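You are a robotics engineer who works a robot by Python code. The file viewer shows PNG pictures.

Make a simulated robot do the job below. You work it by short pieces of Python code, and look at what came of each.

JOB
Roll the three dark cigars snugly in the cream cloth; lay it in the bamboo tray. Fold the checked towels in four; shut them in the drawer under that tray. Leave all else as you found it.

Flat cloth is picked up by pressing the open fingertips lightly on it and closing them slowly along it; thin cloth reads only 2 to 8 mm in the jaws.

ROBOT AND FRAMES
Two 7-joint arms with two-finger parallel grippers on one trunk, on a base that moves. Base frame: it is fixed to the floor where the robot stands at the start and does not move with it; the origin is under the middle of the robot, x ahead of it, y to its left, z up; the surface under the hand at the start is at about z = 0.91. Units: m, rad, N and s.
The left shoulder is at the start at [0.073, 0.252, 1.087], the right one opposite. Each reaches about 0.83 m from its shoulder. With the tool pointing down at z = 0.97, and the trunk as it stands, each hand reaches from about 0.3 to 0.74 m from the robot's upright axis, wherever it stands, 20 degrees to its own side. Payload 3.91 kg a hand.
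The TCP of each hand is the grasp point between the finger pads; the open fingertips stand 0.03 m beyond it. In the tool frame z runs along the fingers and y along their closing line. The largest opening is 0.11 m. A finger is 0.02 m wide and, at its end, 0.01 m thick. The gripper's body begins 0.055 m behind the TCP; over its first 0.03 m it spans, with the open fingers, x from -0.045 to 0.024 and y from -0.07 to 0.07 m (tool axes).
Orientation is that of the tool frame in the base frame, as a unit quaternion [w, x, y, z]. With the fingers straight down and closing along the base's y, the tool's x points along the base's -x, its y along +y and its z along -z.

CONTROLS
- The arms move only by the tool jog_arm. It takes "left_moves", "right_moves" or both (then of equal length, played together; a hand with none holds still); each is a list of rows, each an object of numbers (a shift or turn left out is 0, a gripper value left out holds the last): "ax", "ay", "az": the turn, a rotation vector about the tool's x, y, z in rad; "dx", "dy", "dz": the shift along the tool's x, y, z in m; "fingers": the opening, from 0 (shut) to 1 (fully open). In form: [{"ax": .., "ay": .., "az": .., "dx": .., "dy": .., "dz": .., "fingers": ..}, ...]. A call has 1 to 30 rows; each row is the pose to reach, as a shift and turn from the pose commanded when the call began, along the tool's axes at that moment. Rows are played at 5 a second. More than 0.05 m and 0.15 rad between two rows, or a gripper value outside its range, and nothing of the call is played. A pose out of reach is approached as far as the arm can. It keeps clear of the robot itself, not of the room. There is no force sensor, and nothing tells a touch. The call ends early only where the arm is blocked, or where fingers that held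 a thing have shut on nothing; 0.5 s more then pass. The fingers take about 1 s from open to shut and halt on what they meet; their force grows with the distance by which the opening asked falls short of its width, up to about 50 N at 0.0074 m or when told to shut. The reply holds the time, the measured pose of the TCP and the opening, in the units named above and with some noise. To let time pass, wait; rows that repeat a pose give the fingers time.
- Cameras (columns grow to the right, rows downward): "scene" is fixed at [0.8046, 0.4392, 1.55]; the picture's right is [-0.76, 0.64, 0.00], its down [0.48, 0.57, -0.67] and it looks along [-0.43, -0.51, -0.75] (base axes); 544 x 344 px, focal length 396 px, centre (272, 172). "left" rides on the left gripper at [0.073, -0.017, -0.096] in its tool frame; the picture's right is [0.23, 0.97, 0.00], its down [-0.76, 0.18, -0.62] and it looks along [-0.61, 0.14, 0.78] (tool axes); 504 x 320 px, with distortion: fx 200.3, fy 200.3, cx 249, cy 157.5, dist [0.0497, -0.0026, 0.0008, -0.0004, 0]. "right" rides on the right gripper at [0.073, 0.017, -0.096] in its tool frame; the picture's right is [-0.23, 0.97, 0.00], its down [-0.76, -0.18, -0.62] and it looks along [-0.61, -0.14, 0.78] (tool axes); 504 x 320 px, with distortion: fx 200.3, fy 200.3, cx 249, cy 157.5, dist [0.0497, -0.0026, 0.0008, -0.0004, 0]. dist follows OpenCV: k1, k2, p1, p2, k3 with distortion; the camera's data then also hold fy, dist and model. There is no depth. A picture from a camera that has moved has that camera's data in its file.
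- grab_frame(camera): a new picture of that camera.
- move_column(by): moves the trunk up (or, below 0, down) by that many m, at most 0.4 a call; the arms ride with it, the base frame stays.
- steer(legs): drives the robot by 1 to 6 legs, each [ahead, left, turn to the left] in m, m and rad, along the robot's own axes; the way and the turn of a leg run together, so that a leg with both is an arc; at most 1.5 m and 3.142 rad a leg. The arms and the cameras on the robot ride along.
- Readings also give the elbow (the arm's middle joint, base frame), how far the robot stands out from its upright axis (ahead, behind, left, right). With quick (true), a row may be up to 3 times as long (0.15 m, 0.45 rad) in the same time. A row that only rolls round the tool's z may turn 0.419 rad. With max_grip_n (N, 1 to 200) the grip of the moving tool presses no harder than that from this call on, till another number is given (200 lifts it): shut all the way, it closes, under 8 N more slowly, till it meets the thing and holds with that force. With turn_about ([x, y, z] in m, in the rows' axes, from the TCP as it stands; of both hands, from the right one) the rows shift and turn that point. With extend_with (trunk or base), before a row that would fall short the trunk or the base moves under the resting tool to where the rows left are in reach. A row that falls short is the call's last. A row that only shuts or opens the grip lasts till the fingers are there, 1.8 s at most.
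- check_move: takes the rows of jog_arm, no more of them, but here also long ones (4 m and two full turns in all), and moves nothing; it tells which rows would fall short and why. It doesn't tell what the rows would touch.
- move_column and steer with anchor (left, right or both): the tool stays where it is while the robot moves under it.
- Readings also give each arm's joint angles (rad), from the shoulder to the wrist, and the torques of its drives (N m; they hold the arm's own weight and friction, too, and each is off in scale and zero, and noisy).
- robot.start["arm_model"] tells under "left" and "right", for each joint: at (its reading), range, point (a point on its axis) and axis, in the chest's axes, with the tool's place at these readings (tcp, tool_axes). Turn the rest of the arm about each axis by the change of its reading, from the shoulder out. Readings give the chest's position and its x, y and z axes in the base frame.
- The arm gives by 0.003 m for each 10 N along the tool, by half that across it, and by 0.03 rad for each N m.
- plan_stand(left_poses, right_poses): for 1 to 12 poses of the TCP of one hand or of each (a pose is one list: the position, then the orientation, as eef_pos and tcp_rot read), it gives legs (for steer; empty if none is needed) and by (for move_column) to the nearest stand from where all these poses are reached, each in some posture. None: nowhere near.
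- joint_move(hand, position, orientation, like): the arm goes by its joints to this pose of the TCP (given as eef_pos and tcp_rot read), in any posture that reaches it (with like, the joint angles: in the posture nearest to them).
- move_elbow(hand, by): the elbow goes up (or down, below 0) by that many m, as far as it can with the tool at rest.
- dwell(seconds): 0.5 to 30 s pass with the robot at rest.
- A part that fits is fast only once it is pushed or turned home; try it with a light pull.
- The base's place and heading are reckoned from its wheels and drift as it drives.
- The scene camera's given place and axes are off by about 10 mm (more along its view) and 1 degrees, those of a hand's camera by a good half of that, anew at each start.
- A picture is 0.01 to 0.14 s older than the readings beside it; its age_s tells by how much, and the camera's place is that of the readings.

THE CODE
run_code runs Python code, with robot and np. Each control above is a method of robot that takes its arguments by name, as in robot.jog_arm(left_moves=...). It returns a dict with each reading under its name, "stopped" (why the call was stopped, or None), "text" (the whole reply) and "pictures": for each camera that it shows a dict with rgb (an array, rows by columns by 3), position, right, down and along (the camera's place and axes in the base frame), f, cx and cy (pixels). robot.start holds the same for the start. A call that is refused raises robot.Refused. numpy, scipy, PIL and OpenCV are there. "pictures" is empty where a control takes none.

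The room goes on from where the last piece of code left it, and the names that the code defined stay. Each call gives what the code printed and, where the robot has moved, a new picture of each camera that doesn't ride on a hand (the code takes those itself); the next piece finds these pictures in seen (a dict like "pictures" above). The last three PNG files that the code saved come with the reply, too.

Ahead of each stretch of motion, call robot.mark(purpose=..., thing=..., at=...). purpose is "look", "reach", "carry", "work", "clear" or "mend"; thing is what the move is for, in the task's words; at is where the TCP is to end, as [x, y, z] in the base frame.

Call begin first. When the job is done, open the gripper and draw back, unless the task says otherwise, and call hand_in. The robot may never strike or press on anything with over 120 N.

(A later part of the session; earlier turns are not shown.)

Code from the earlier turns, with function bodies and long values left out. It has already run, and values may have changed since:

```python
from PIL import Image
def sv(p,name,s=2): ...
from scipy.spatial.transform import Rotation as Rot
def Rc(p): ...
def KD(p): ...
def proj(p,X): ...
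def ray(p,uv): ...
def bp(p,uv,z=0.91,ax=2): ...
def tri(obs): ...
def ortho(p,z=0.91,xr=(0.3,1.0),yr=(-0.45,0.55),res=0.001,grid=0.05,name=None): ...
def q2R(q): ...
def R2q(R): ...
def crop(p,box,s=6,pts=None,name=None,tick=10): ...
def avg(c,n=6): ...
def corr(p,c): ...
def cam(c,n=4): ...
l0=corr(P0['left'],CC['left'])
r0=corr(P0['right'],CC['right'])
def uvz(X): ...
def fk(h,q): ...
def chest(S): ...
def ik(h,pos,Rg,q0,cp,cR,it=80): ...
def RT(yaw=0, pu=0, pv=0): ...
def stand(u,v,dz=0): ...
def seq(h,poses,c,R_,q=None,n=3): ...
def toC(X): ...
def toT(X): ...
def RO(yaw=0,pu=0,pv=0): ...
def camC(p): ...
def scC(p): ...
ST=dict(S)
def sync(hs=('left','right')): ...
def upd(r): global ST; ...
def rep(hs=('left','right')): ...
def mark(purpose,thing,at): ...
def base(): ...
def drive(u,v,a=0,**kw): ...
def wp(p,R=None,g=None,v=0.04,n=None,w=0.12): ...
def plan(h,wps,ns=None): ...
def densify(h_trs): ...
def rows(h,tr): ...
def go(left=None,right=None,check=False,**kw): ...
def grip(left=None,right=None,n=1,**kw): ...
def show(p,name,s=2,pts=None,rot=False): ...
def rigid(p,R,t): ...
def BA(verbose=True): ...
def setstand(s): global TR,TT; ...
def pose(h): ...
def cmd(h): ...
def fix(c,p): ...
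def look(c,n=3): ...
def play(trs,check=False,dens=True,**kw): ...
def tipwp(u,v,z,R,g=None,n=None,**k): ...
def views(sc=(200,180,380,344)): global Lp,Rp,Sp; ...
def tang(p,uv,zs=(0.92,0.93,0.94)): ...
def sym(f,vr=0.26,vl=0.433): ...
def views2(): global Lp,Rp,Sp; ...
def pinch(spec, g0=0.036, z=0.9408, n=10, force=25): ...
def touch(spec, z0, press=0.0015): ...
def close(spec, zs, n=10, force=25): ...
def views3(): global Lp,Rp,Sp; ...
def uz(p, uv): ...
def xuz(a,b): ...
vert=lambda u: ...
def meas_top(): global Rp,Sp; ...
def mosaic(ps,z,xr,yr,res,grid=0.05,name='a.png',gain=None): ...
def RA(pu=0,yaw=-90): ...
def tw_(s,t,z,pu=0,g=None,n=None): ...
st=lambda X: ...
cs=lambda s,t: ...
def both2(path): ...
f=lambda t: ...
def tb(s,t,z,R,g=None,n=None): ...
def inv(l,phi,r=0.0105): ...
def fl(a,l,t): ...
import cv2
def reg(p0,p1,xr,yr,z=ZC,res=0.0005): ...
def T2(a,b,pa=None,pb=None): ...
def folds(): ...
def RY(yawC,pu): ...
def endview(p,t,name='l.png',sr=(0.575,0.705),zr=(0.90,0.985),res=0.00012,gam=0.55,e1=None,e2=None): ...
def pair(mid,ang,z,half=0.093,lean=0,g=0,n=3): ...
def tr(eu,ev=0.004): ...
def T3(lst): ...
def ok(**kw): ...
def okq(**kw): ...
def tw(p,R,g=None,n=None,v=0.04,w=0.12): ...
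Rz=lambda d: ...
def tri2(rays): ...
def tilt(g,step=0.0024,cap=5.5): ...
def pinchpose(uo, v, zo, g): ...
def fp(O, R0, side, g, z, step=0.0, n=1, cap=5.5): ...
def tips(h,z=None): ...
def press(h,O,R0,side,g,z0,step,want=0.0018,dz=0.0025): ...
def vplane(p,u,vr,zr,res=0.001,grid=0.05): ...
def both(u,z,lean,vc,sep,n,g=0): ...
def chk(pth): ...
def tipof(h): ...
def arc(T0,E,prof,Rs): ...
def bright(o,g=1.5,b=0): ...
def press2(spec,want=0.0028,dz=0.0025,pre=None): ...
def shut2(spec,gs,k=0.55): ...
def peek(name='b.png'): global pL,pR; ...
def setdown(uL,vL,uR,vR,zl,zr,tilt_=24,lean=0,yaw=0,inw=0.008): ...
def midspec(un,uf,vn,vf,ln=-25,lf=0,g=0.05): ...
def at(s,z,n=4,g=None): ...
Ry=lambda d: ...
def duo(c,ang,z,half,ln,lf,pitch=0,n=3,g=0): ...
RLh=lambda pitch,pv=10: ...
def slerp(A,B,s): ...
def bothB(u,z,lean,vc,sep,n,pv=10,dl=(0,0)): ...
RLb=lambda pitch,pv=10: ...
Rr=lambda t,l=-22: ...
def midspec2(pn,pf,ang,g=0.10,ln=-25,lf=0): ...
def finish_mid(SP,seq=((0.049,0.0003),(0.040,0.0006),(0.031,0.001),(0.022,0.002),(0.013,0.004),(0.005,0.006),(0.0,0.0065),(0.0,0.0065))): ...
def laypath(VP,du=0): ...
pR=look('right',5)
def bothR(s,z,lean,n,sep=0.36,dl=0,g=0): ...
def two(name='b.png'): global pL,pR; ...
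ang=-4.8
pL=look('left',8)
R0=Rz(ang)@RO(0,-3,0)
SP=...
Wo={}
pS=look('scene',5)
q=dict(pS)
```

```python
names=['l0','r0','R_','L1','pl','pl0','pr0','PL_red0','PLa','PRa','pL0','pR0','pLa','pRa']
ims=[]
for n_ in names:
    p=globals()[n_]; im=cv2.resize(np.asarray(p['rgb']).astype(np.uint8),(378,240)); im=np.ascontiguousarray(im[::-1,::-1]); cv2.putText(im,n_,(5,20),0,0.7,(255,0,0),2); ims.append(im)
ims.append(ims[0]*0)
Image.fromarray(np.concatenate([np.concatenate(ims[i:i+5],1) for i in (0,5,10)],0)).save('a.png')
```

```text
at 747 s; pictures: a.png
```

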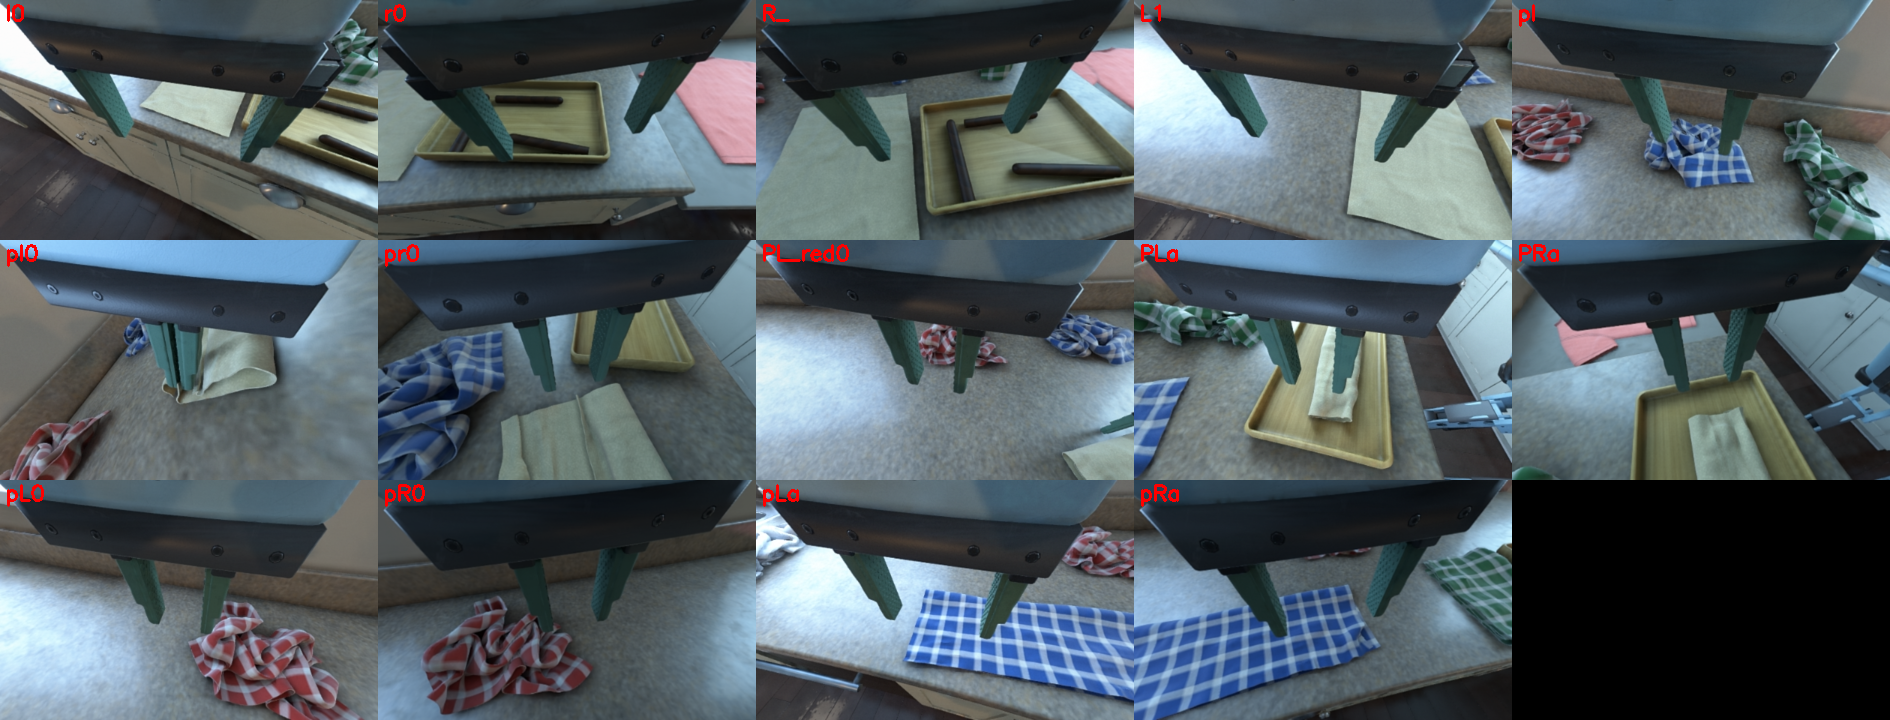

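```python
print(l0.keys())
print(l0['position'],r0['position'])
a=vplane(l0,0.435,(-0.25,0.65),(0.5,0.95),0.001); b=vplane(r0,0.435,(-0.25,0.65),(0.5,0.95),0.001)
Image.fromarray(np.concatenate([bright(a,1.3),bright(b,1.8)],1)).save('a.png')
o1=crop(l0,(90,20,200,100),8)[::-1,::-1]; o2=crop(r0,(270,0,380,80),8)[::-1,::-1]
Image.fromarray(np.concatenate([bright(o1,1.3),bright(o2,1.8)],1)).save('b.png')
```

```text
dict_keys(['position', 'right', 'down', 'along', 'f', 'cx', 'cy', 'fy', 'dist', 'model', 'age_s', 'rgb'])
[0.3052 0.189  1.1714] [ 0.3428 -0.0942  1.1618]
at 747 s; pictures: a.png, b.png
```

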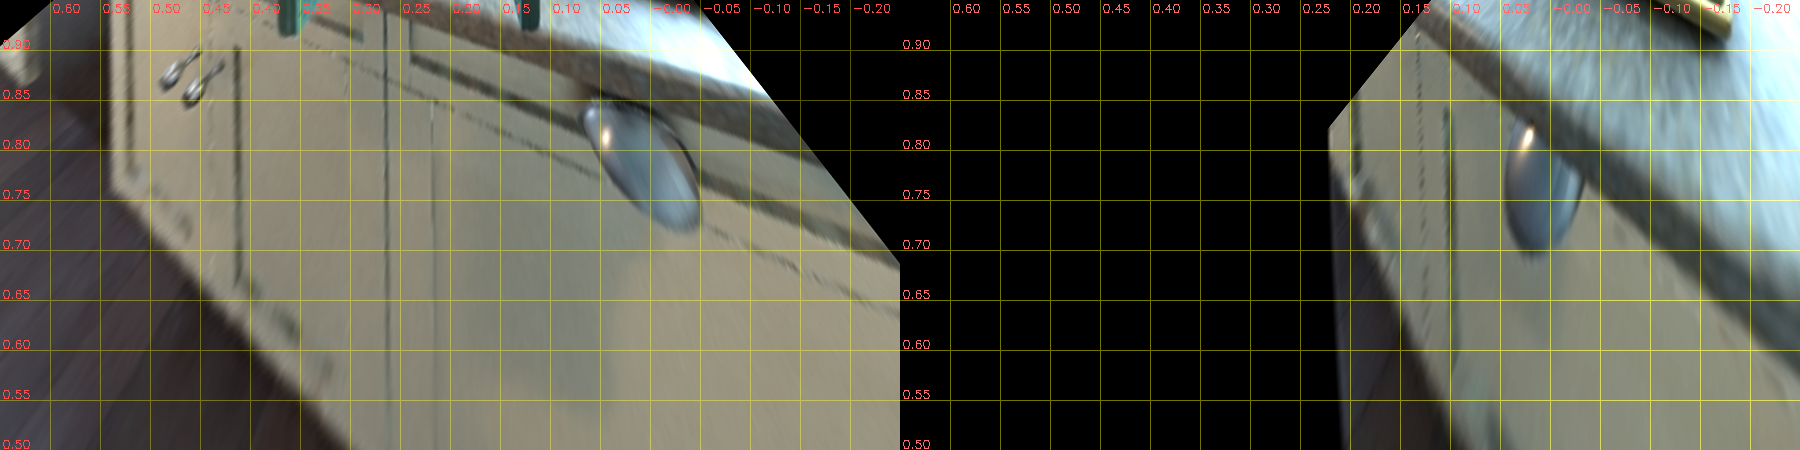

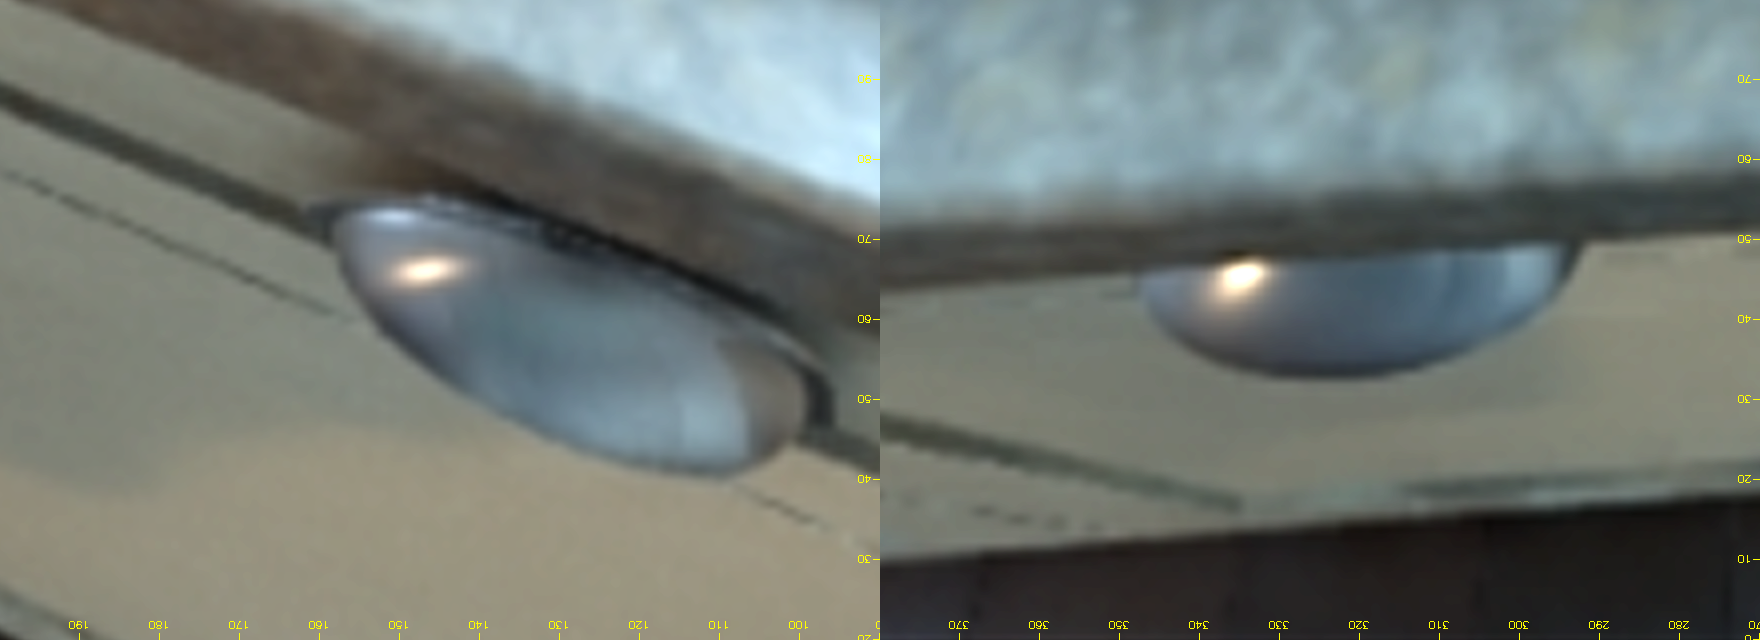

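```python
l0c=fix('left',l0); r0c=fix('right',r0)
a=vplane(l0c,0.435,(-0.25,0.65),(0.5,0.95),0.001); b=vplane(r0c,0.435,(-0.25,0.65),(0.5,0.95),0.001)
Image.fromarray(np.concatenate([bright(a,1.3),bright(b,1.8)],1)).save('a.png')
print(l0c['position'],r0c['position'])
print(tri([(l0c,(96,47)),(r0c,(292,50))]))
import json
am=robot.start['arm_model']
for j in am['right']['joints'] if 'joints' in am['right'] else am['right'].items(): print(j)
```

```text
[0.2636 0.2298 1.1731] [ 0.3524 -0.0243  1.1529]
(array([0.419 , 0.0438, 0.819 ]), [0.0005, 0.0005])
('at', [2.52095, 0.57997, -1.50151, 1.94779, -1.1404, 1.71199, -1.72299])
('range', [[-1.15192, 2.96706], [-0.40143, 2.56563], [-2.56563, 2.56563], [0.03491, 2.51327], [-2.86234, 2.86234], [-2.00713, 2.00713], [-3.00197, 3.00197]])
('point', [[0.02, -0.182, 0.0], [0.02, -0.252, 0.0], [0.0686, -0.3067, 0.0679], [0.1897, -0.4094, 0.241], [0.2125, -0.3193, 0.2851], [0.2259, -0.1151, 0.3269], [0.2542, -0.1152, 0.2798]])
('axis', [[0.0, -1.0, 0.0], [0.8135, 0.0, -0.5815], [0.4864, -0.548, 0.6805], [-0.8337, -0.058, 0.5492], [0.0641, 0.9776, 0.2005], [-0.8464, 0.1597, -0.5081], [0.5144, -0.0018, -0.8575]])
('slides', [False, False, False, False, False, False, False])
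('tcp', [0.3236, -0.1154, 0.164])
('tool_axes', [[-0.8575, 0.0082, -0.5144], [0.0079, 1.0, 0.0027], [0.5144, -0.0018, -0.8575]])
at 747 s; pictures: a.png
```

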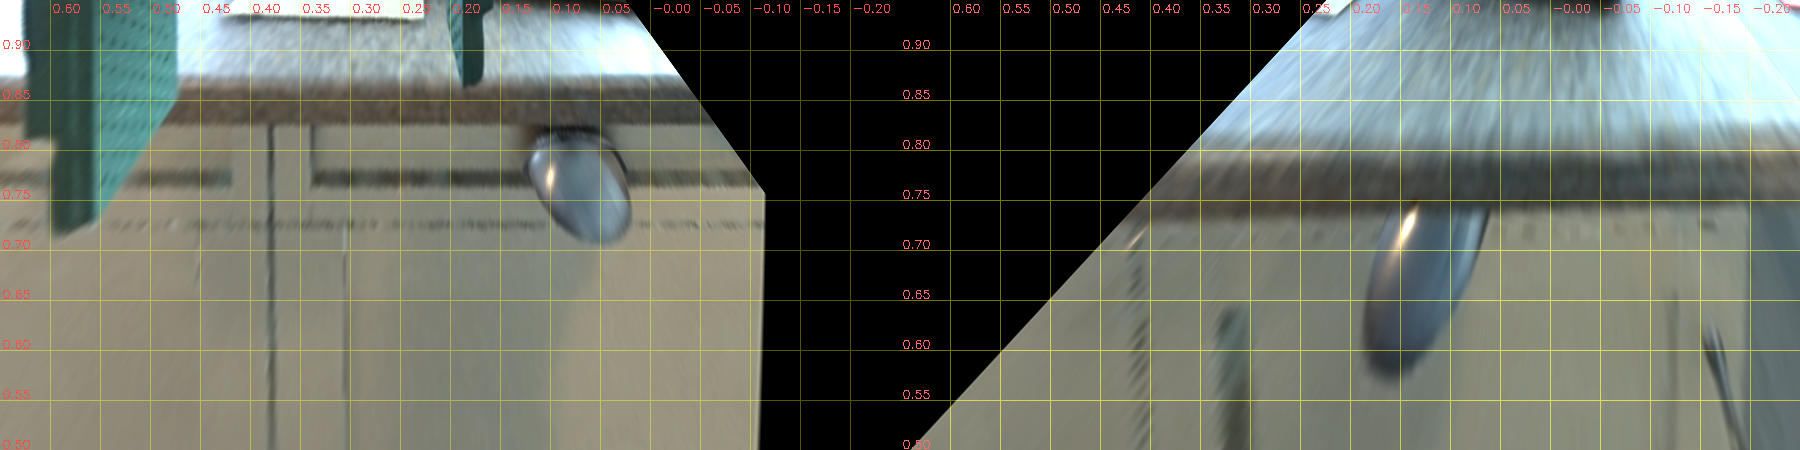

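```python
ims=[]
for n_ in ['s0','S0','S1','Sp','ps0','pSa']:
    p=globals()[n_]; im=np.ascontiguousarray((255*(np.asarray(p['rgb'])/255.)**0.7).astype(np.uint8)); cv2.putText(im,n_,(5,20),0,0.7,(255,0,0),2); ims.append(im)
Image.fromarray(np.concatenate([np.concatenate(ims[i:i+3],1) for i in (0,3)],0)).save('a.png')
print(robot.start['text'][:1800])
```

```text
clock: 0.0
left_eef_pos: [0.3792, 0.215, 1.0759]
left_tcp_rot: [-0.002, -0.003, 1.0, -0.004]
left_finger_gap: 0.1099
left_joint angles: [2.618, 0.915, -1.552, 2.154, 2.077, -1.737, 1.295]
left_joint torques: [11.99, -3.41, 6.37, -3.27, 0.0, 0.12, 0.01]
left_elbow: [0.2699, 0.4971, 1.1989]
right_eef_pos: [0.4179, -0.1155, 1.0733]
right_tcp_rot: [0.003, 0.005, 1.0, -0.001]
right_finger_gap: 0.1099
right_joint angles: [2.52, 0.579, -1.501, 1.948, -1.14, 1.712, -1.723]
right_joint torques: [15.15, -0.2, 6.77, -3.1, 0.0, 0.22, 0.08]
right_elbow: [0.3421, -0.409, 1.2079]
trunk travel left (down, up): [-0.351, 0.163]
robot x, y, heading: [-0.0006, 0.0029, -0.0]
stands out: [0.46, 0.31, 0.56, 0.47]
chest position: [0.0557, -0.0, 1.0972]
chest axes: [[0.8601, 0.0, -0.5101], [0.0, 1.0, 0.0], [0.5101, 0.0, 0.8601]]
at 747 s; pictures: a.png
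```

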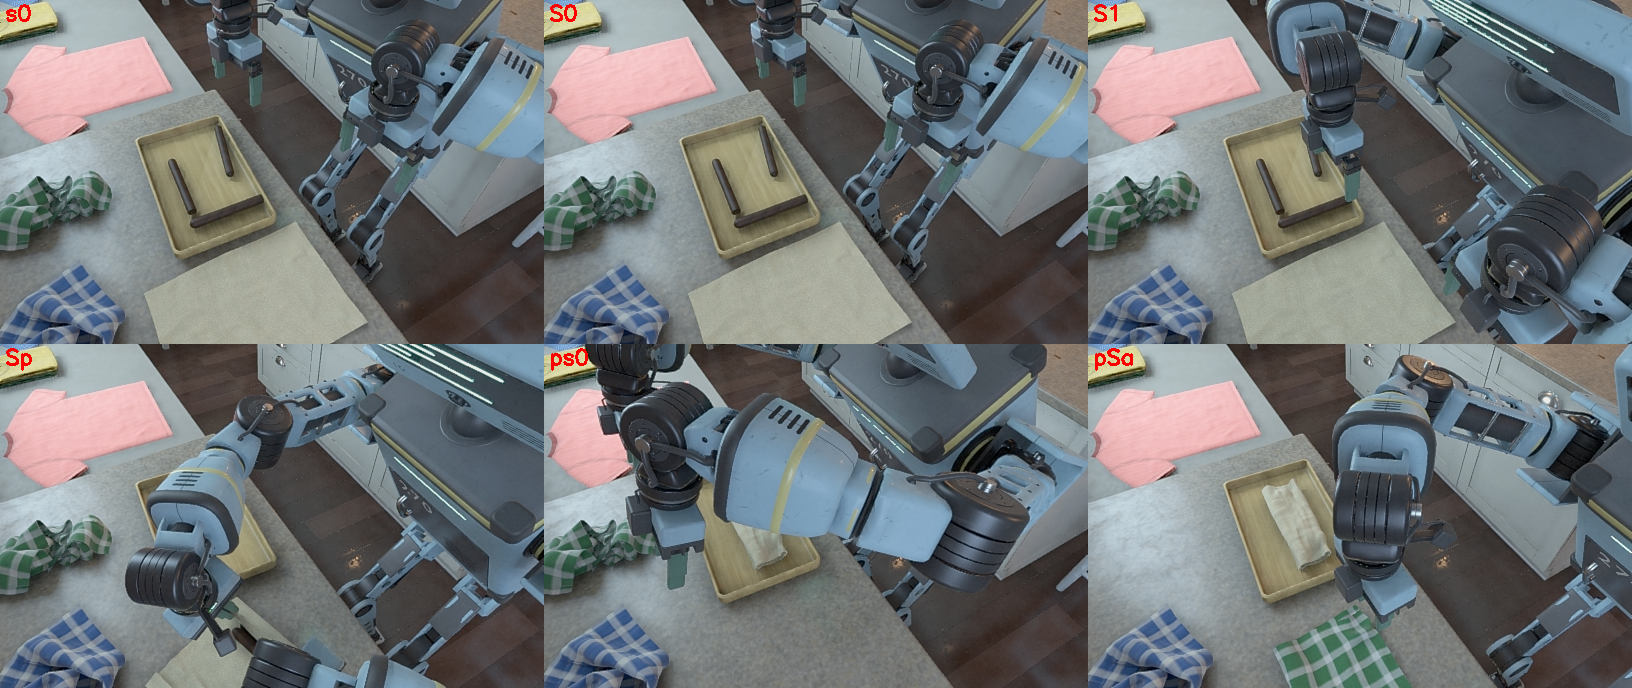

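```python
from scipy.optimize import least_squares
AM=robot.start['arm_model']
def fk(h,q):
    m=AM[h]; R=np.eye(3); t=np.zeros(3); pts=[]
    for i in range(7):
        a=np.array(m['axis'][i]); p=np.array(m['point'][i]); pts.append(R@p+t)
        Ri=Rot.from_rotvec(a/np.linalg.norm(a)*(q[i]-m['at'][i])).as_matrix()
        t=t+R@(p-Ri@p); R=R@Ri
    return R@np.array(m['tcp'])+t, R@np.array(m['tool_axes']).T, np.array(pts)
def chestC(u,v,a,dz=0,tilt=30.7):
    Rb=Rz(a); c,s=np.cos(np.radians(tilt)),np.sin(np.radians(tilt))
    return np.array([u,v,0])+Rb@np.array([0.0557,0,1.097+dz]), Rb@np.array([[c,0,s],[0,1,0],[-s,0,c]])
def fkC(h,q,ch):
    p,R,pts=fk(h,q); return ch[0]+ch[1]@p, ch[1]@R, pts@ch[1].T+ch[0]
def ik(h,p,R,ch,q0,wq=0.01,qref=None):
    lo,hi=np.array(AM[h]['range']).T; qref=q0 if qref is None else qref
    def f(q):
        P,Q,_=fkC(h,q,ch); return np.r_[(P-p)*10,Rot.from_matrix(Q@R.T).as_rotvec()*2,wq*(q-qref)]
    r=least_squares(f,np.clip(q0,lo+0.03,hi-0.03),bounds=(lo+0.02,hi-0.02),max_nfev=60)
    return r.x,np.linalg.norm(r.fun[:6])
b=base(); ch=chestC(b[0],b[1],np.degrees(b[2]))
print(fkC('right',ST['right_joint angles'],ch)[:2],pose('right'))
def RE(el,yaw=0,roll=0): return Rz(yaw)@Ry(-(90+el))@RO(0,0,0)@Rz(roll)
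print(np.round(RE(40),2), np.round(RO(0,-30,0),2), np.round(Ry(-30)@RO(0,0,0),2))
```

```text
(array([0.5234, 0.8379, 1.0306]), array([[-0.9949,  0.083 ,  0.057 ],
       [ 0.083 ,  0.9966, -0.0034],
       [-0.0571,  0.0014, -0.9983]])) (array([0.5235, 0.8414, 1.0262]), array([[-0.995 ,  0.0826,  0.0562],
       [ 0.0826,  0.9966, -0.003 ],
       [-0.0563,  0.0017, -0.9984]]))
[[ 0.64 -0.    0.77]
 [-0.    1.    0.  ]
 [-0.77  0.    0.64]] [[-0.87  0.    0.5 ]
 [-0.    1.    0.  ]
 [-0.5   0.   -0.87]] [[-0.87  0.    0.5 ]
 [-0.    1.    0.  ]
 [-0.5   0.   -0.87]]
at 747 s; pictures: none, as the robot has not moved
```

```python
rng=np.random.default_rng(0)
def margin(h,q):
    lo,hi=np.array(AM[h]['range']).T; return np.minimum(q-lo,hi-q)
def sols(h,p,R,ch,n=14):
    lo,hi=np.array(AM[h]['range']).T; out=[]
    for k in range(n):
        q0=rng.uniform(lo+0.2,hi-0.2); q,e=ik(h,p,R,ch,q0,0.003,(lo+hi)/2)
        if e<0.01 and all(np.abs(q-o).max()>0.3 for o in out): out.append(q)
    return out
for bu,bv in [(-0.17,0.44),(-0.17,0.33),(-0.25,0.5)]:
  for roll in (0,90,-90):
    ch=chestC(bu,bv,0); R=RE(40,0,roll)
    for q in sols('right',np.array([0.42,0.087,0.81])-0.03*R[:,2],R,ch,10):
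        qq=q; mm=[];E=[]
        for u in np.linspace(0.42,0.04,8):
            qq,e=ik('right',np.array([u,0.087,0.81])-0.03*R[:,2],R,ch,qq,0.003); mm.append(margin('right',qq).min() if e<0.01 else -1); E.append(fkC('right',qq,ch)[2][3])
        print(bu,bv,roll,np.round(q,2),'m',np.round(mm,2),'elb',np.round(E[0],2),np.round(E[-1],2))
```

```text
-0.17 0.44 0 [ 0.98  0.74 -1.13  1.25  1.31  1.38 -0.44] m [0.63 0.56 0.48 0.38 0.28 0.18 0.07 0.02] elb [ 0.03 -0.02  0.85] [-0.15 -0.09  0.92]
-0.17 0.44 0 [ 1.44 -0.38  1.93  1.25  1.3  -1.78 -2.33] m [ 0.02 -1.   -1.   -1.   -1.   -1.   -1.    0.02] elb [0.15 0.29 0.88] [-0.29  0.29  0.83]
-0.17 0.44 0 [ 0.62  0.26 -0.06  1.25  0.25  0.93  0.03] m [0.66 0.67 0.68 0.68 0.67 0.66 0.65 0.63] elb [-0.04  0.1   0.77] [-0.35  0.11  0.88]
-0.17 0.44 0 [ 0.78 -0.22  0.71  1.25  2.31 -1.1  -2.49] m [0.19 0.13 0.08 0.04 0.02 0.02 0.02 0.02] elb [0.   0.24 0.77] [-0.29  0.29  0.83]
-0.17 0.44 90 [ 0.65  0.42 -0.3   1.25  0.58  1.    1.41] m [0.82 0.86 0.88 0.82 0.73 0.68 0.64 0.52] elb [-0.03  0.06  0.78] [-0.32  0.02  0.9 ]
-0.17 0.44 90 [ 1.01  0.75 -1.17  1.25  1.34  1.4   1.12] m [0.61 0.54 0.45 0.36 0.26 0.16 0.05 0.02] elb [ 0.03 -0.02  0.86] [-0.15 -0.09  0.92]
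-0.17 0.44 90 [ 0.65  0.41 -0.28  1.25 -2.59 -1.   -1.71] m [0.28 0.3  0.3  0.3  0.29 0.27 0.24 0.2 ] elb [-0.03  0.06  0.78] [-0.33  0.03  0.9 ]
-0.17 0.44 90 [ 0.94 -0.34  1.04  1.25  1.99 -1.27 -0.8 ] m [0.06 0.02 0.02 0.02 0.02 0.02 0.02 0.02] elb [0.04 0.28 0.8 ] [-0.29  0.29  0.83]
-0.17 0.44 90 [ 0.85  0.68 -0.87  1.25  1.13  1.26  1.17] m [0.75 0.7  0.62 0.53 0.42 0.31 0.2  0.09] elb [ 0.01 -0.    0.83] [-0.18 -0.09  0.92]
-0.17 0.44 -90 [ 0.63  0.08  0.21  1.25 -0.16  0.93 -1.29] m [0.48 0.47 0.45 0.43 0.41 0.39 0.36 0.34] elb [-0.04  0.15  0.76] [-0.34  0.2   0.86]
-0.17 0.44 -90 [ 0.93  0.72 -1.04  1.25 -1.89 -1.34  1.14] m [0.67 0.61 0.52 0.43 0.33 0.22 0.11 0.02] elb [ 0.02 -0.01  0.85] [-0.15 -0.09  0.92]
-0.17 0.44 -90 [ 0.65  0.41 -0.29  1.25  0.56  1.   -1.72] m [0.81 0.84 0.87 0.82 0.73 0.68 0.65 0.53] elb [-0.03  0.06  0.78] [-0.32  0.03  0.9 ]
-0.17 0.33 0 [ 0.93  0.54 -1.03  1.31 -1.94 -1.29  2.49] m [0.51 0.59 0.61 0.54 0.46 0.38 0.29 0.2 ] elb [ 0.03 -0.07  0.82] [-0.17 -0.15  0.86]
-0.17 0.33 0 [ 0.66 -0.3   0.42  1.31  2.52 -0.99 -2.78] m [0.1  0.06 0.03 0.02 0.02 0.02 0.02 0.02] elb [-0.03  0.17  0.77] [-0.33  0.19  0.88]
-0.17 0.33 0 [ 0.61  0.08 -0.14  1.31  0.21  0.9  -0.15] m [0.48 0.49 0.5  0.51 0.52 0.54 0.55 0.55] elb [-0.04  0.06  0.76] [-0.35  0.03  0.88]
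-0.17 0.33 0 [ 1.13  0.6  -1.39  1.31  1.45  1.48 -0.69] m [0.53 0.46 0.39 0.32 0.25 0.17 0.1  0.03] elb [ 0.07 -0.09  0.85] [-0.1  -0.16  0.85]
-0.17 0.33 0 [ 0.65  0.23 -0.37  1.31  0.54  0.96 -0.35] m [0.64 0.67 0.7  0.72 0.68 0.63 0.6  0.58] elb [-0.03  0.01  0.77] [-0.32 -0.05  0.87]
-0.17 0.33 90 [ 0.68  0.3  -0.48  1.31  0.67  1.01  1.15] m [0.7  0.74 0.78 0.77 0.68 0.63 0.6  0.53] elb [-0.02 -0.01  0.77] [-0.3  -0.08  0.87]
-0.17 0.33 90 [ 0.83  0.48 -0.85  1.31 -2.08 -1.19 -2.17] m [0.78 0.75 0.69 0.64 0.58 0.49 0.4  0.3 ] elb [ 0.01 -0.06  0.8 ] [-0.21 -0.14  0.86]
-0.17 0.33 90 [ 0.86  0.5  -0.91  1.31  1.11  1.23  0.95] m [0.78 0.74 0.69 0.62 0.54 0.45 0.36 0.27] elb [ 0.02 -0.06  0.81] [-0.19 -0.15  0.86]
-0.17 0.33 -90 [ 0.73  0.38 -0.61  1.31 -2.31 -1.07  1.07] m [0.55 0.56 0.55 0.53 0.49 0.44 0.38 0.31] elb [-0.01 -0.03  0.78] [-0.26 -0.11  0.87]
-0.17 0.33 -90 [ 0.87  0.51 -0.93  1.31 -2.02 -1.23  0.95] m [0.77 0.73 0.68 0.61 0.53 0.44 0.35 0.26] elb [ 0.02 -0.06  0.81] [-0.19 -0.15  0.86]
-0.17 0.33 -90 [ 0.68 -0.34  0.47  1.31  2.45 -1.01  1.97] m [0.06 0.02 0.02 0.02 0.02 0.02 0.02 0.02] elb [-0.02  0.18  0.78] [-0.33  0.19  0.88]
-0.17 0.33 -90 [ 0.61  0.07 -0.12  1.31  0.18  0.9  -1.7 ] m [0.47 0.48 0.49 0.5  0.51 0.52 0.52 0.53] elb [-0.04  0.06  0.76] [-0.35  0.04  0.88]
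-0.25 0.5 0 [ 0.98  0.31 -0.08  0.72  0.17  1.1   0.2 ] m [0.69 0.73 0.74 0.74 0.74 0.73 0.71 0.69] elb [-0.01  0.15  0.81] [-0.38  0.15  0.84]
-0.25 0.5 0 [ 0.98  0.35 -0.19  0.72 -2.84 -1.12 -2.98] m [ 0.02 -1.   -1.   -1.   -1.   -1.   -1.   -1.  ] elb [-0.01  0.14  0.82] [-0.38  0.14  0.84]
-0.25 0.5 0 [ 1.06  0.5  -0.68  0.72  0.82  1.21 -0.01] m [0.69 0.84 0.82 0.77 0.7  0.6  0.49 0.38] elb [-0.01  0.11  0.84] [-0.29 -0.02  0.91]
-0.25 0.5 90 [ 1.03  0.46 -0.53  0.72  0.68  1.17  1.6 ] m [0.69 0.89 0.89 0.86 0.81 0.73 0.63 0.52] elb [-0.01  0.11  0.83] [-0.33  0.02  0.9 ]
-0.25 0.5 90 [ 1.08  0.02  0.78  0.72  2.3  -1.21 -1.03] m [0.42 0.33 0.27 0.22 0.17 0.13 0.09 0.06] elb [0.01 0.22 0.81] [-0.27  0.34  0.78]
-0.25 0.5 90 [ 1.16  0.57 -1.06  0.72 -1.98 -1.31 -1.65] m [0.69 0.68 0.62 0.54 0.44 0.33 0.21 0.08] elb [0.01 0.09 0.86] [-0.2  -0.05  0.94]
-0.25 0.5 -90 [ 1.21  0.59 -1.2   0.72 -1.85 -1.36  1.47] m [0.65 0.62 0.55 0.46 0.36 0.25 0.14 0.02] elb [0.01 0.09 0.86] [-0.18 -0.05  0.94]
-0.25 0.5 -90 [ 0.98  0.2   0.23  0.72 -0.2   1.11 -1.23] m [0.6  0.58 0.56 0.54 0.52 0.49 0.46 0.43] elb [-0.01  0.18  0.81] [-0.36  0.22  0.81]
-0.25 0.5 -90 [ 1.08  0.02  0.78  0.72  2.31 -1.21  2.11] m [0.42 0.33 0.27 0.22 0.18 0.14 0.1  0.06] elb [0.01 0.22 0.81] [-0.28  0.33  0.78]
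-0.25 0.5 -90 [ 1.01  0.43 -0.45  0.72  0.59  1.16 -1.51] m [0.69 0.92 0.93 0.91 0.86 0.79 0.7  0.59] elb [-0.01  0.12  0.83] [-0.34  0.04  0.89]
at 747 s; pictures: none, as the robot has not moved
```

```python
mark('reach','drawer under the tray',[0.45,0.355,1.02])
drive(-0.18,0.45,0)
b=base(); ch=chestC(b[0],b[1],np.degrees(b[2]))
print(tipof('left'),tipof('right'))
Rh=RE(38); pre=np.array([0.31,0.087,0.745])
qh,e=ik('right',pre-0.03*Rh[:,2],Rh,ch,np.array([0.5,0.26,-0.06,1.5,0.25,0.8,0.03]),0.003); print(qh,e)
q0=np.array(ST['right_joint angles'])
for s in np.linspace(0,1,11):
    P,Q,pts=fkC('right',q0+(qh-q0)*s,ch); print(round(s,1),np.round(P+0.03*Q[:,2],3),np.round(Q[:,2],2),'elb',np.round(pts[3],2))
two()
```

```text
base [-0.1789  0.4527  0.0043]
[0.4777 0.6822 0.9956] [0.4495 0.3592 0.9953]
[ 0.3682  0.2759 -0.0207  1.295   0.2471  1.1026  0.0574] 3.200505772901019e-06
0.0 [0.45  0.36  0.998] [ 0.05 -0.   -1.  ] elb [0.21 0.15 1.18]
0.1 [0.402 0.428 0.946] [-0.2   0.29 -0.94] elb [0.22 0.15 1.12]
0.2 [0.356 0.48  0.927] [-0.42  0.54 -0.73] elb [0.22 0.15 1.06]
0.3 [0.325 0.51  0.932] [-0.54  0.73 -0.42] elb [0.21 0.15 1.  ]
0.4 [0.315 0.515 0.947] [-0.54  0.84 -0.06] elb [0.19 0.14 0.94]
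0.5 [0.325 0.494 0.957] [-0.41  0.86  0.29] elb [0.15 0.14 0.89]
0.6 [0.348 0.447 0.95 ] [-0.18  0.8   0.57] elb [0.11 0.13 0.84]
0.7 [0.369 0.378 0.922] [0.1  0.67 0.74] elb [0.06 0.13 0.8 ]
0.8 [0.377 0.291 0.872] [0.39 0.48 0.79] elb [-0.    0.12  0.78]
0.9 [0.359 0.192 0.809] [0.63 0.25 0.74] elb [-0.06  0.12  0.77]
1.0 [0.31  0.087 0.745] [ 0.79 -0.    0.62] elb [-0.13  0.11  0.77]
at 752 s; pictures: scene, b.png
```

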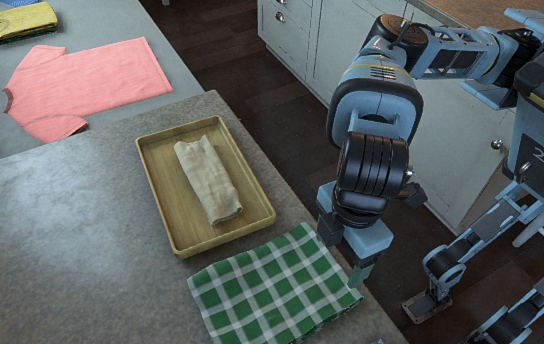

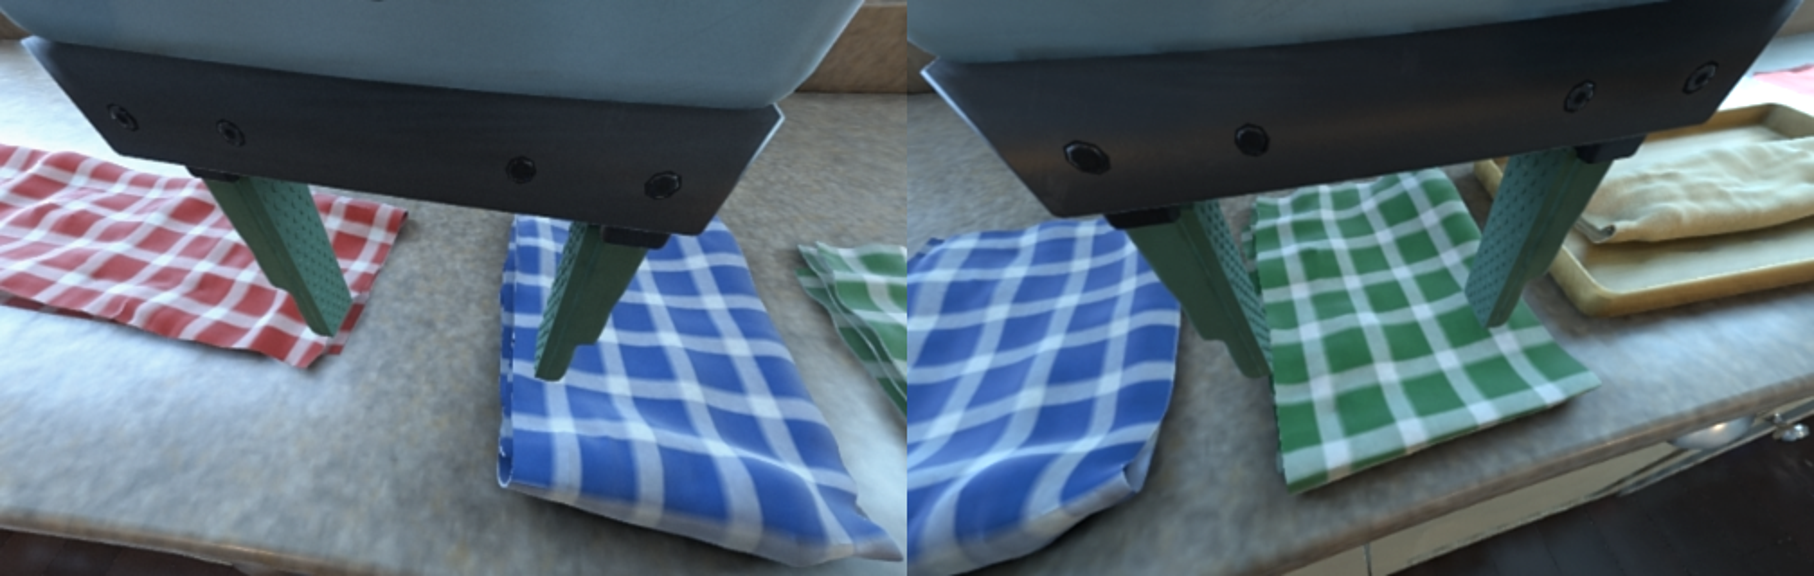

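```python
Rp=[tw([0.36,0.27,0.99],RE(-62),0.05,n=5),tw([0.32,0.16,0.88],RE(-15),0.02,n=7),tw([0.335,0.087,0.755],RE(36),0.0,n=8)]
print(ok(right=Rp))
Rp2=Rp+[tw([0.415,0.087,0.80],RE(40),0,n=3),tw([0.05,0.087,0.80],RE(40),0,n=10)]
print(ok(right=Rp2))
```

```text
20 rows: right hand would fall short: row 10, 11, 12, 13, 14, 15, 16, 17, 18, 19, 20 (row 10: joint 4 at its end (1 is at the shoulder); short by 0.029 m and 0.122 rad; another posture of the arm reaches the last pose; with extend_with the robot looks for a place from which the rows are in reach)
right hand would fall short: row 10, 11, 12, 13, 14, 15, 16, 17, 18, 19, 20 (row 10: joint 4 at its end (1 is at the shoulder); short by 0.029 m and 0.122 rad; another posture of the arm reaches the last pose; with extend_with the robot looks for a place from 
36 rows: right hand would fall short: row 9, 10, 11, 12, 13, 14, 15, 16, 17, 18, 19, 20, 21, 22, 23, 24, 25, 26, 27, 28, 29, 30 (row 9: joint 4 at its end (1 is at the shoulder); short by 0.056 m and 0.244 rad; another posture of the arm reaches the last pose; with extend_with the robot looks for a place from which the rows are in reach)
right hand would fall short: row 9, 10, 11, 12, 13, 14, 15, 16, 17, 18, 19, 20, 21, 22, 23, 24, 25, 26, 27, 28, 29, 30 (row 9: joint 4 at its end (1 is at the shoulder); short by 0.056 m and 0.244 rad; another posture of the arm reaches the last pose; with ext
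at 752 s; pictures: scene
```

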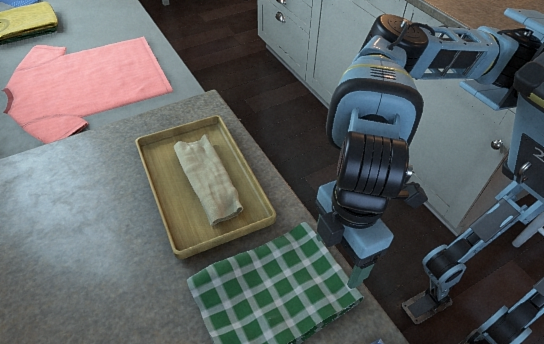

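```python
def simpath(h,wps,q0,ch,wq=0.01):
    tr,_=plan(h,wps); q=np.array(q0); out=[]
    for p,R,g in tr:
        q,e=ik(h,p,R,ch,q,wq); P,Q,pts=fkC(h,q,ch); out.append((q,e,pts))
    return out
for Rp in ([tw([0.355,0.24,0.975],RE(-80),0.06,n=5),tw([0.33,0.11,0.78],RE(-52),0.03,n=6),tw([0.335,0.087,0.715],RE(-8),0.0,n=6),tw([0.345,0.087,0.755],RE(36),0.0,n=6)],
           [tw([0.355,0.24,0.975],RE(-80),0.06,n=5),tw([0.34,0.10,0.80],RE(-45),0.03,n=6),tw([0.34,0.087,0.74],RE(-3),0.0,n=6),tw([0.345,0.087,0.755],RE(36),0.0,n=6)]):
    print(ok(right=Rp))
    print(okq(right=Rp+[tw([0.415,0.087,0.80],RE(40),0,n=3),tw([0.05,0.087,0.80],RE(40),0,n=10)]))
for q,e,pts in simpath('right',Rp,ST['right_joint angles'],ch)[::2]: print(np.round(q,2),round(e,3),np.round(pts[3],2),np.round(pts[5],2))
```

```text
24 rows: right hand would fall short: row 17, 18, 19, 20, 21, 22, 23, 24 (row 17: joint 5, 7 at its end (1 is at the shoulder); short by 0.005 m and 0.07 rad; another posture of the arm reaches the last pose; with extend_with the robot looks for a place from which the rows are in reach)
right hand would fall short: row 17, 18, 19, 20, 21, 22, 23, 24 (row 17: joint 5, 7 at its end (1 is at the shoulder); short by 0.005 m and 0.07 rad; another posture of the arm reaches the last pose; with extend_with the robot looks for a place from which the 
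right hand would fall short: row 13, 14, 15, 16, 17, 18, 19, 20, 21, 22, 23, 24, 25, 26, 27, 28, 29, 30 (row 13: joint 5, 7 at its end (1 is at the shoulder); short by 0.005 m and 0.07 rad; another posture of the arm reaches the last pose; with extend_with the
23 rows: right hand would fall short: row 16, 17, 18, 19, 20, 21, 22, 23 (row 16: joint 5, 7 at its end (1 is at the shoulder); short by 0.01 m and 0.122 rad; another posture of the arm reaches the last pose; with extend_with the robot looks for a place from which the rows are in reach)
right hand would fall short: row 16, 17, 18, 19, 20, 21, 22, 23 (row 16: joint 5, 7 at its end (1 is at the shoulder); short by 0.01 m and 0.122 rad; another posture of the arm reaches the last pose; with extend_with the robot looks for a place from which the 
right hand would fall short: row 13, 14, 15, 16, 17, 18, 19, 20, 21, 22, 23, 24, 25, 26, 27, 28, 29, 30 (row 13: joint 5, 7 at its end (1 is at the shoulder); short by 0.014 m and 0.244 rad; another posture of the arm reaches the last pose; with extend_with th
[ 2.42  0.37 -1.69  1.31 -1.35  1.6  -2.15] 0.0 [0.2  0.11 1.18] [0.41 0.34 1.21]
[ 2.45  0.6  -1.69  1.64 -1.4   1.56 -2.08] 0.0 [0.17 0.04 1.18] [0.35 0.29 1.21]
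[ 2.45  0.78 -1.71  1.84 -1.46  1.53 -2.09] 0.0 [ 0.14 -0.01  1.17] [0.32 0.24 1.19]
[ 2.4   1.03 -1.77  2.09 -1.75  1.36 -2.05] 0.0 [ 0.09 -0.07  1.14] [0.27 0.18 1.14]
[ 2.24  1.25 -1.88  2.23 -2.19  1.11 -1.99] 0.0 [ 0.03 -0.11  1.09] [0.22 0.13 1.04]
[ 2.03  1.35 -1.95  2.24 -2.71  0.9  -1.76] 0.0 [-0.   -0.12  1.07] [0.18 0.1  0.96]
[ 0.31  0.49  0.1   2.2  -2.84  0.94 -2.88] 0.001 [-0.14  0.04  0.79] [0.15 0.09 0.88]
[ 0.2   0.41  0.12  2.06 -2.84  0.47 -2.98] 0.069 [-0.18  0.06  0.79] [0.13 0.08 0.81]
[ 0.17  0.41  0.09  1.9  -2.84  0.03 -2.98] 0.15 [-0.19  0.07  0.79] [0.12 0.07 0.75]
[ 0.21  0.4   0.04  1.73 -2.84 -0.33 -2.98] 0.207 [-0.17  0.07  0.79] [0.12 0.07 0.71]
[ 0.3   0.38 -0.02  1.52 -2.84 -0.69 -2.98] 0.241 [-0.15  0.08  0.78] [0.14 0.07 0.66]
[ 0.45  0.34 -0.08  1.26 -2.84 -1.04 -2.98] 0.243 [-0.1   0.09  0.77] [0.17 0.07 0.62]
at 752 s; pictures: scene
```

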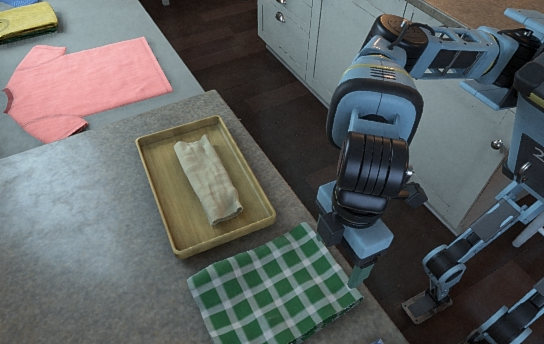

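```python
tail=lambda roll:[tw([0.415,0.087,0.80],RE(40,0,roll),0,n=3),tw([0.05,0.087,0.80],RE(40,0,roll),0,n=10)]
A=[tw([0.355,0.27,0.975],Rz(0)@RO(0,-10,-15),0.06,n=5),tw([0.34,0.20,0.83],RE(-35,35,25),0.03,n=6),tw([0.34,0.15,0.77],RE(5,30,10),0.0,n=6),tw([0.345,0.087,0.755],RE(36),0.0,n=6)]
print('A',okq(right=A),'|',okq(right=A+tail(0)))
for r1_,r2_ in ((30,70),(45,90),(15,50)):
    B=[tw([0.355,0.24,0.975],RE(-80,0,r1_*0.3),0.07,n=5),tw([0.34,0.10,0.80],RE(-45,0,r1_),0.06,n=6),tw([0.34,0.087,0.75],RE(-3,0,r2_),0.05,n=6),tw([0.345,0.087,0.765],RE(36,0,90),0.05,n=6)]
    print('B',r1_,r2_,okq(right=B),'|',okq(right=B+tail(90)))
for q,e,pts in simpath('right',A,ST['right_joint angles'],ch)[::2]: print(np.round(q,2),round(e,3),np.round(pts[3],2),np.round(pts[5],2))
for q,e,pts in simpath('right',B,ST['right_joint angles'],ch)[::2]: print(np.round(q,2),round(e,3),np.round(pts[3],2),np.round(pts[5],2))
```

```text
A right hand would fall short: row 23 (row 23: joint 5, 7 at its end (1 is at the shoulder); short by 0.008 m and 0.175 rad; another posture of the arm reaches the last pose; with extend_with the robot looks for a place from which the rows are in reach) | right hand would fall short: row 18, 19, 20, 21, 22, 23, 24, 25, 26, 27, 28, 29, 30 (row 18: joint 5, 7 at its end (1 is at the shoulder); short by 0.002 m and 0.14 rad; another posture of the arm reaches the last pose; with extend_with the robot looks for a p
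B 30 70 OK | OK
B 45 90 OK | OK
B 15 50 OK | OK
[ 2.41  0.4  -1.67  1.32 -1.34  1.57 -2.16] 0.0 [0.2  0.1  1.18] [0.41 0.33 1.21]
[ 2.4   0.65 -1.64  1.65 -1.35  1.47 -2.11] 0.0 [0.17 0.02 1.17] [0.35 0.27 1.2 ]
[ 2.36  0.85 -1.61  1.85 -1.37  1.36 -2.16] 0.0 [ 0.13 -0.03  1.15] [0.32 0.21 1.18]
[ 2.27  1.07 -1.63  2.08 -1.61  1.11 -2.16] 0.0 [ 0.08 -0.08  1.12] [0.27 0.17 1.13]
[ 2.09  1.25 -1.71  2.22 -1.98  0.77 -2.13] 0.0 [ 0.03 -0.11  1.08] [0.22 0.13 1.04]
[ 1.81  1.35 -1.7   2.21 -2.53  0.42 -1.92] 0.0 [-0.01 -0.12  1.05] [0.19 0.1  0.96]
[ 0.59  1.22 -0.54  2.13 -2.84  0.25 -2.05] 0.0 [-0.07 -0.11  0.96] [0.17 0.07 0.88]
[ 0.31  0.98 -0.29  1.98 -2.84 -0.04 -2.38] 0.0 [-0.12 -0.07  0.89] [0.15 0.06 0.81]
[ 0.31  0.84 -0.29  1.77 -2.84 -0.41 -2.56] 0.0 [-0.13 -0.04  0.86] [0.15 0.04 0.75]
[ 0.29  0.62 -0.18  1.66 -2.84 -0.55 -2.8 ] 0.0 [-0.14  0.01  0.81] [0.14 0.06 0.71]
[ 0.34  0.44 -0.12  1.49 -2.84 -0.76 -2.98] 0.0 [-0.14  0.06  0.78] [0.15 0.07 0.66]
[ 0.45  0.34 -0.08  1.26 -2.84 -1.04 -2.98] 0.243 [-0.1   0.09  0.77] [0.17 0.07 0.62]
[ 2.42  0.37 -1.69  1.31 -1.35  1.6  -2.14] 0.0 [0.2  0.11 1.18] [0.41 0.34 1.21]
[ 2.45  0.6  -1.7   1.64 -1.39  1.56 -2.03] 0.0 [0.17 0.04 1.18] [0.35 0.29 1.21]
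[ 2.46  0.78 -1.71  1.84 -1.45  1.52 -2.01] 0.0 [ 0.14 -0.01  1.17] [0.32 0.24 1.19]
[ 2.4   1.03 -1.77  2.09 -1.74  1.35 -1.92] 0.0 [ 0.09 -0.07  1.14] [0.27 0.18 1.13]
[ 2.23  1.26 -1.87  2.23 -2.18  1.1  -1.8 ] 0.0 [ 0.03 -0.11  1.09] [0.22 0.13 1.04]
[ 2.02  1.35 -1.94  2.24 -2.71  0.9  -1.5 ] 0.0 [-0.   -0.12  1.07] [0.18 0.1  0.96]
[ 0.29  0.77 -0.02  2.19 -2.84  0.83 -2.13] 0.0 [-0.13 -0.03  0.85] [0.15 0.08 0.89]
[ 0.19  0.45  0.11  2.08 -2.84  0.46 -2.28] 0.0 [-0.18  0.05  0.8 ] [0.13 0.08 0.82]
[ 0.18  0.31  0.13  1.94 -2.82  0.08 -2.26] 0.0 [-0.19  0.1   0.78] [0.12 0.09 0.76]
[ 0.2   0.4   0.02  1.77 -2.73 -0.31 -2.07] 0.0 [-0.18  0.07  0.79] [0.12 0.08 0.72]
[ 0.3   0.43 -0.08  1.56 -2.7  -0.68 -1.86] 0.0 [-0.15  0.07  0.78] [0.14 0.08 0.67]
[ 0.43  0.39 -0.16  1.34 -2.69 -1.01 -1.64] 0.0 [-0.11  0.08  0.78] [0.17 0.09 0.64]
at 752 s; pictures: scene
```

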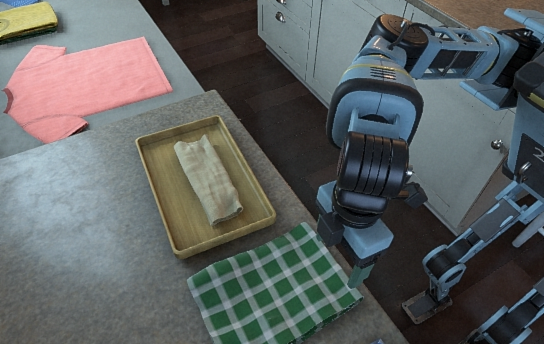

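```python
B=[tw([0.355,0.24,0.975],RE(-80,0,9),0.07,n=5),tw([0.34,0.10,0.80],RE(-45,0,30),0.06,n=7),tw([0.34,0.087,0.755],RE(-3,0,70),0.05,n=7),tw([0.35,0.087,0.77],RE(34,0,90),0.05,n=6)]
mark('reach','drawer under the tray (cup pull)',[0.33,0.087,0.755])
go(right=B)
print(ST['text'])
pD1=look('right',6); im=np.asarray(pD1['rgb']); im=(255*(im/255.)**0.7).astype(np.uint8)
Image.fromarray(np.rot90(cv2.resize(im,None,fx=2.5,fy=2.5,interpolation=cv2.INTER_CUBIC),1).copy()).save('a.png')
Image.fromarray(bright(vplane(pD1,0.432,(-0.1,0.3),(0.65,0.95),0.0004,0.02),1.4)).save('b.png')
print(pD1['position'])
```

```text
clock: 760.3
left_eef_pos: [0.5983, 0.5848, 1.0229]
left_tcp_rot: [0.026, 0.136, 0.99, -0.004]
left_finger_gap: 0.0795
left_joint angles: [2.349, 0.463, -1.625, 1.031, 1.707, -1.681, 0.489]
left_joint torques: [20.8, -1.36, 6.82, -1.1, -0.04, 0.16, 0.0]
left_elbow: [0.3501, 0.7759, 1.16]
right_eef_pos: [0.3368, 0.0238, 0.7554]
right_tcp_rot: [0.681, 0.362, 0.297, 0.563]
right_finger_gap: 0.0499
right_joint angles: [0.44, 0.49, -0.284, 1.4, -2.491, -0.99, -1.766]
right_joint torques: [5.98, 6.96, 3.43, 5.98, -0.04, -0.42, -0.01]
right_elbow: [-0.093, 0.071, 0.7882]
right joints allow a turn about the tool's z of: [5.061, -1.396]
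trunk travel left (down, up): [-0.351, 0.164]
robot x, y, heading: [-0.089, 0.48, -0.186]
stands out: [0.7, 0.31, 0.44, 0.47]
chest position: [-0.0343, 0.4684, 1.0967]
chest axes: [[0.8445, -0.1614, -0.5106], [0.1878, 0.9822, 0.0], [0.5015, -0.0959, 0.8598]]
[0.2396 0.1619 0.7195]
at 760 s; pictures: scene, a.png, b.png
```

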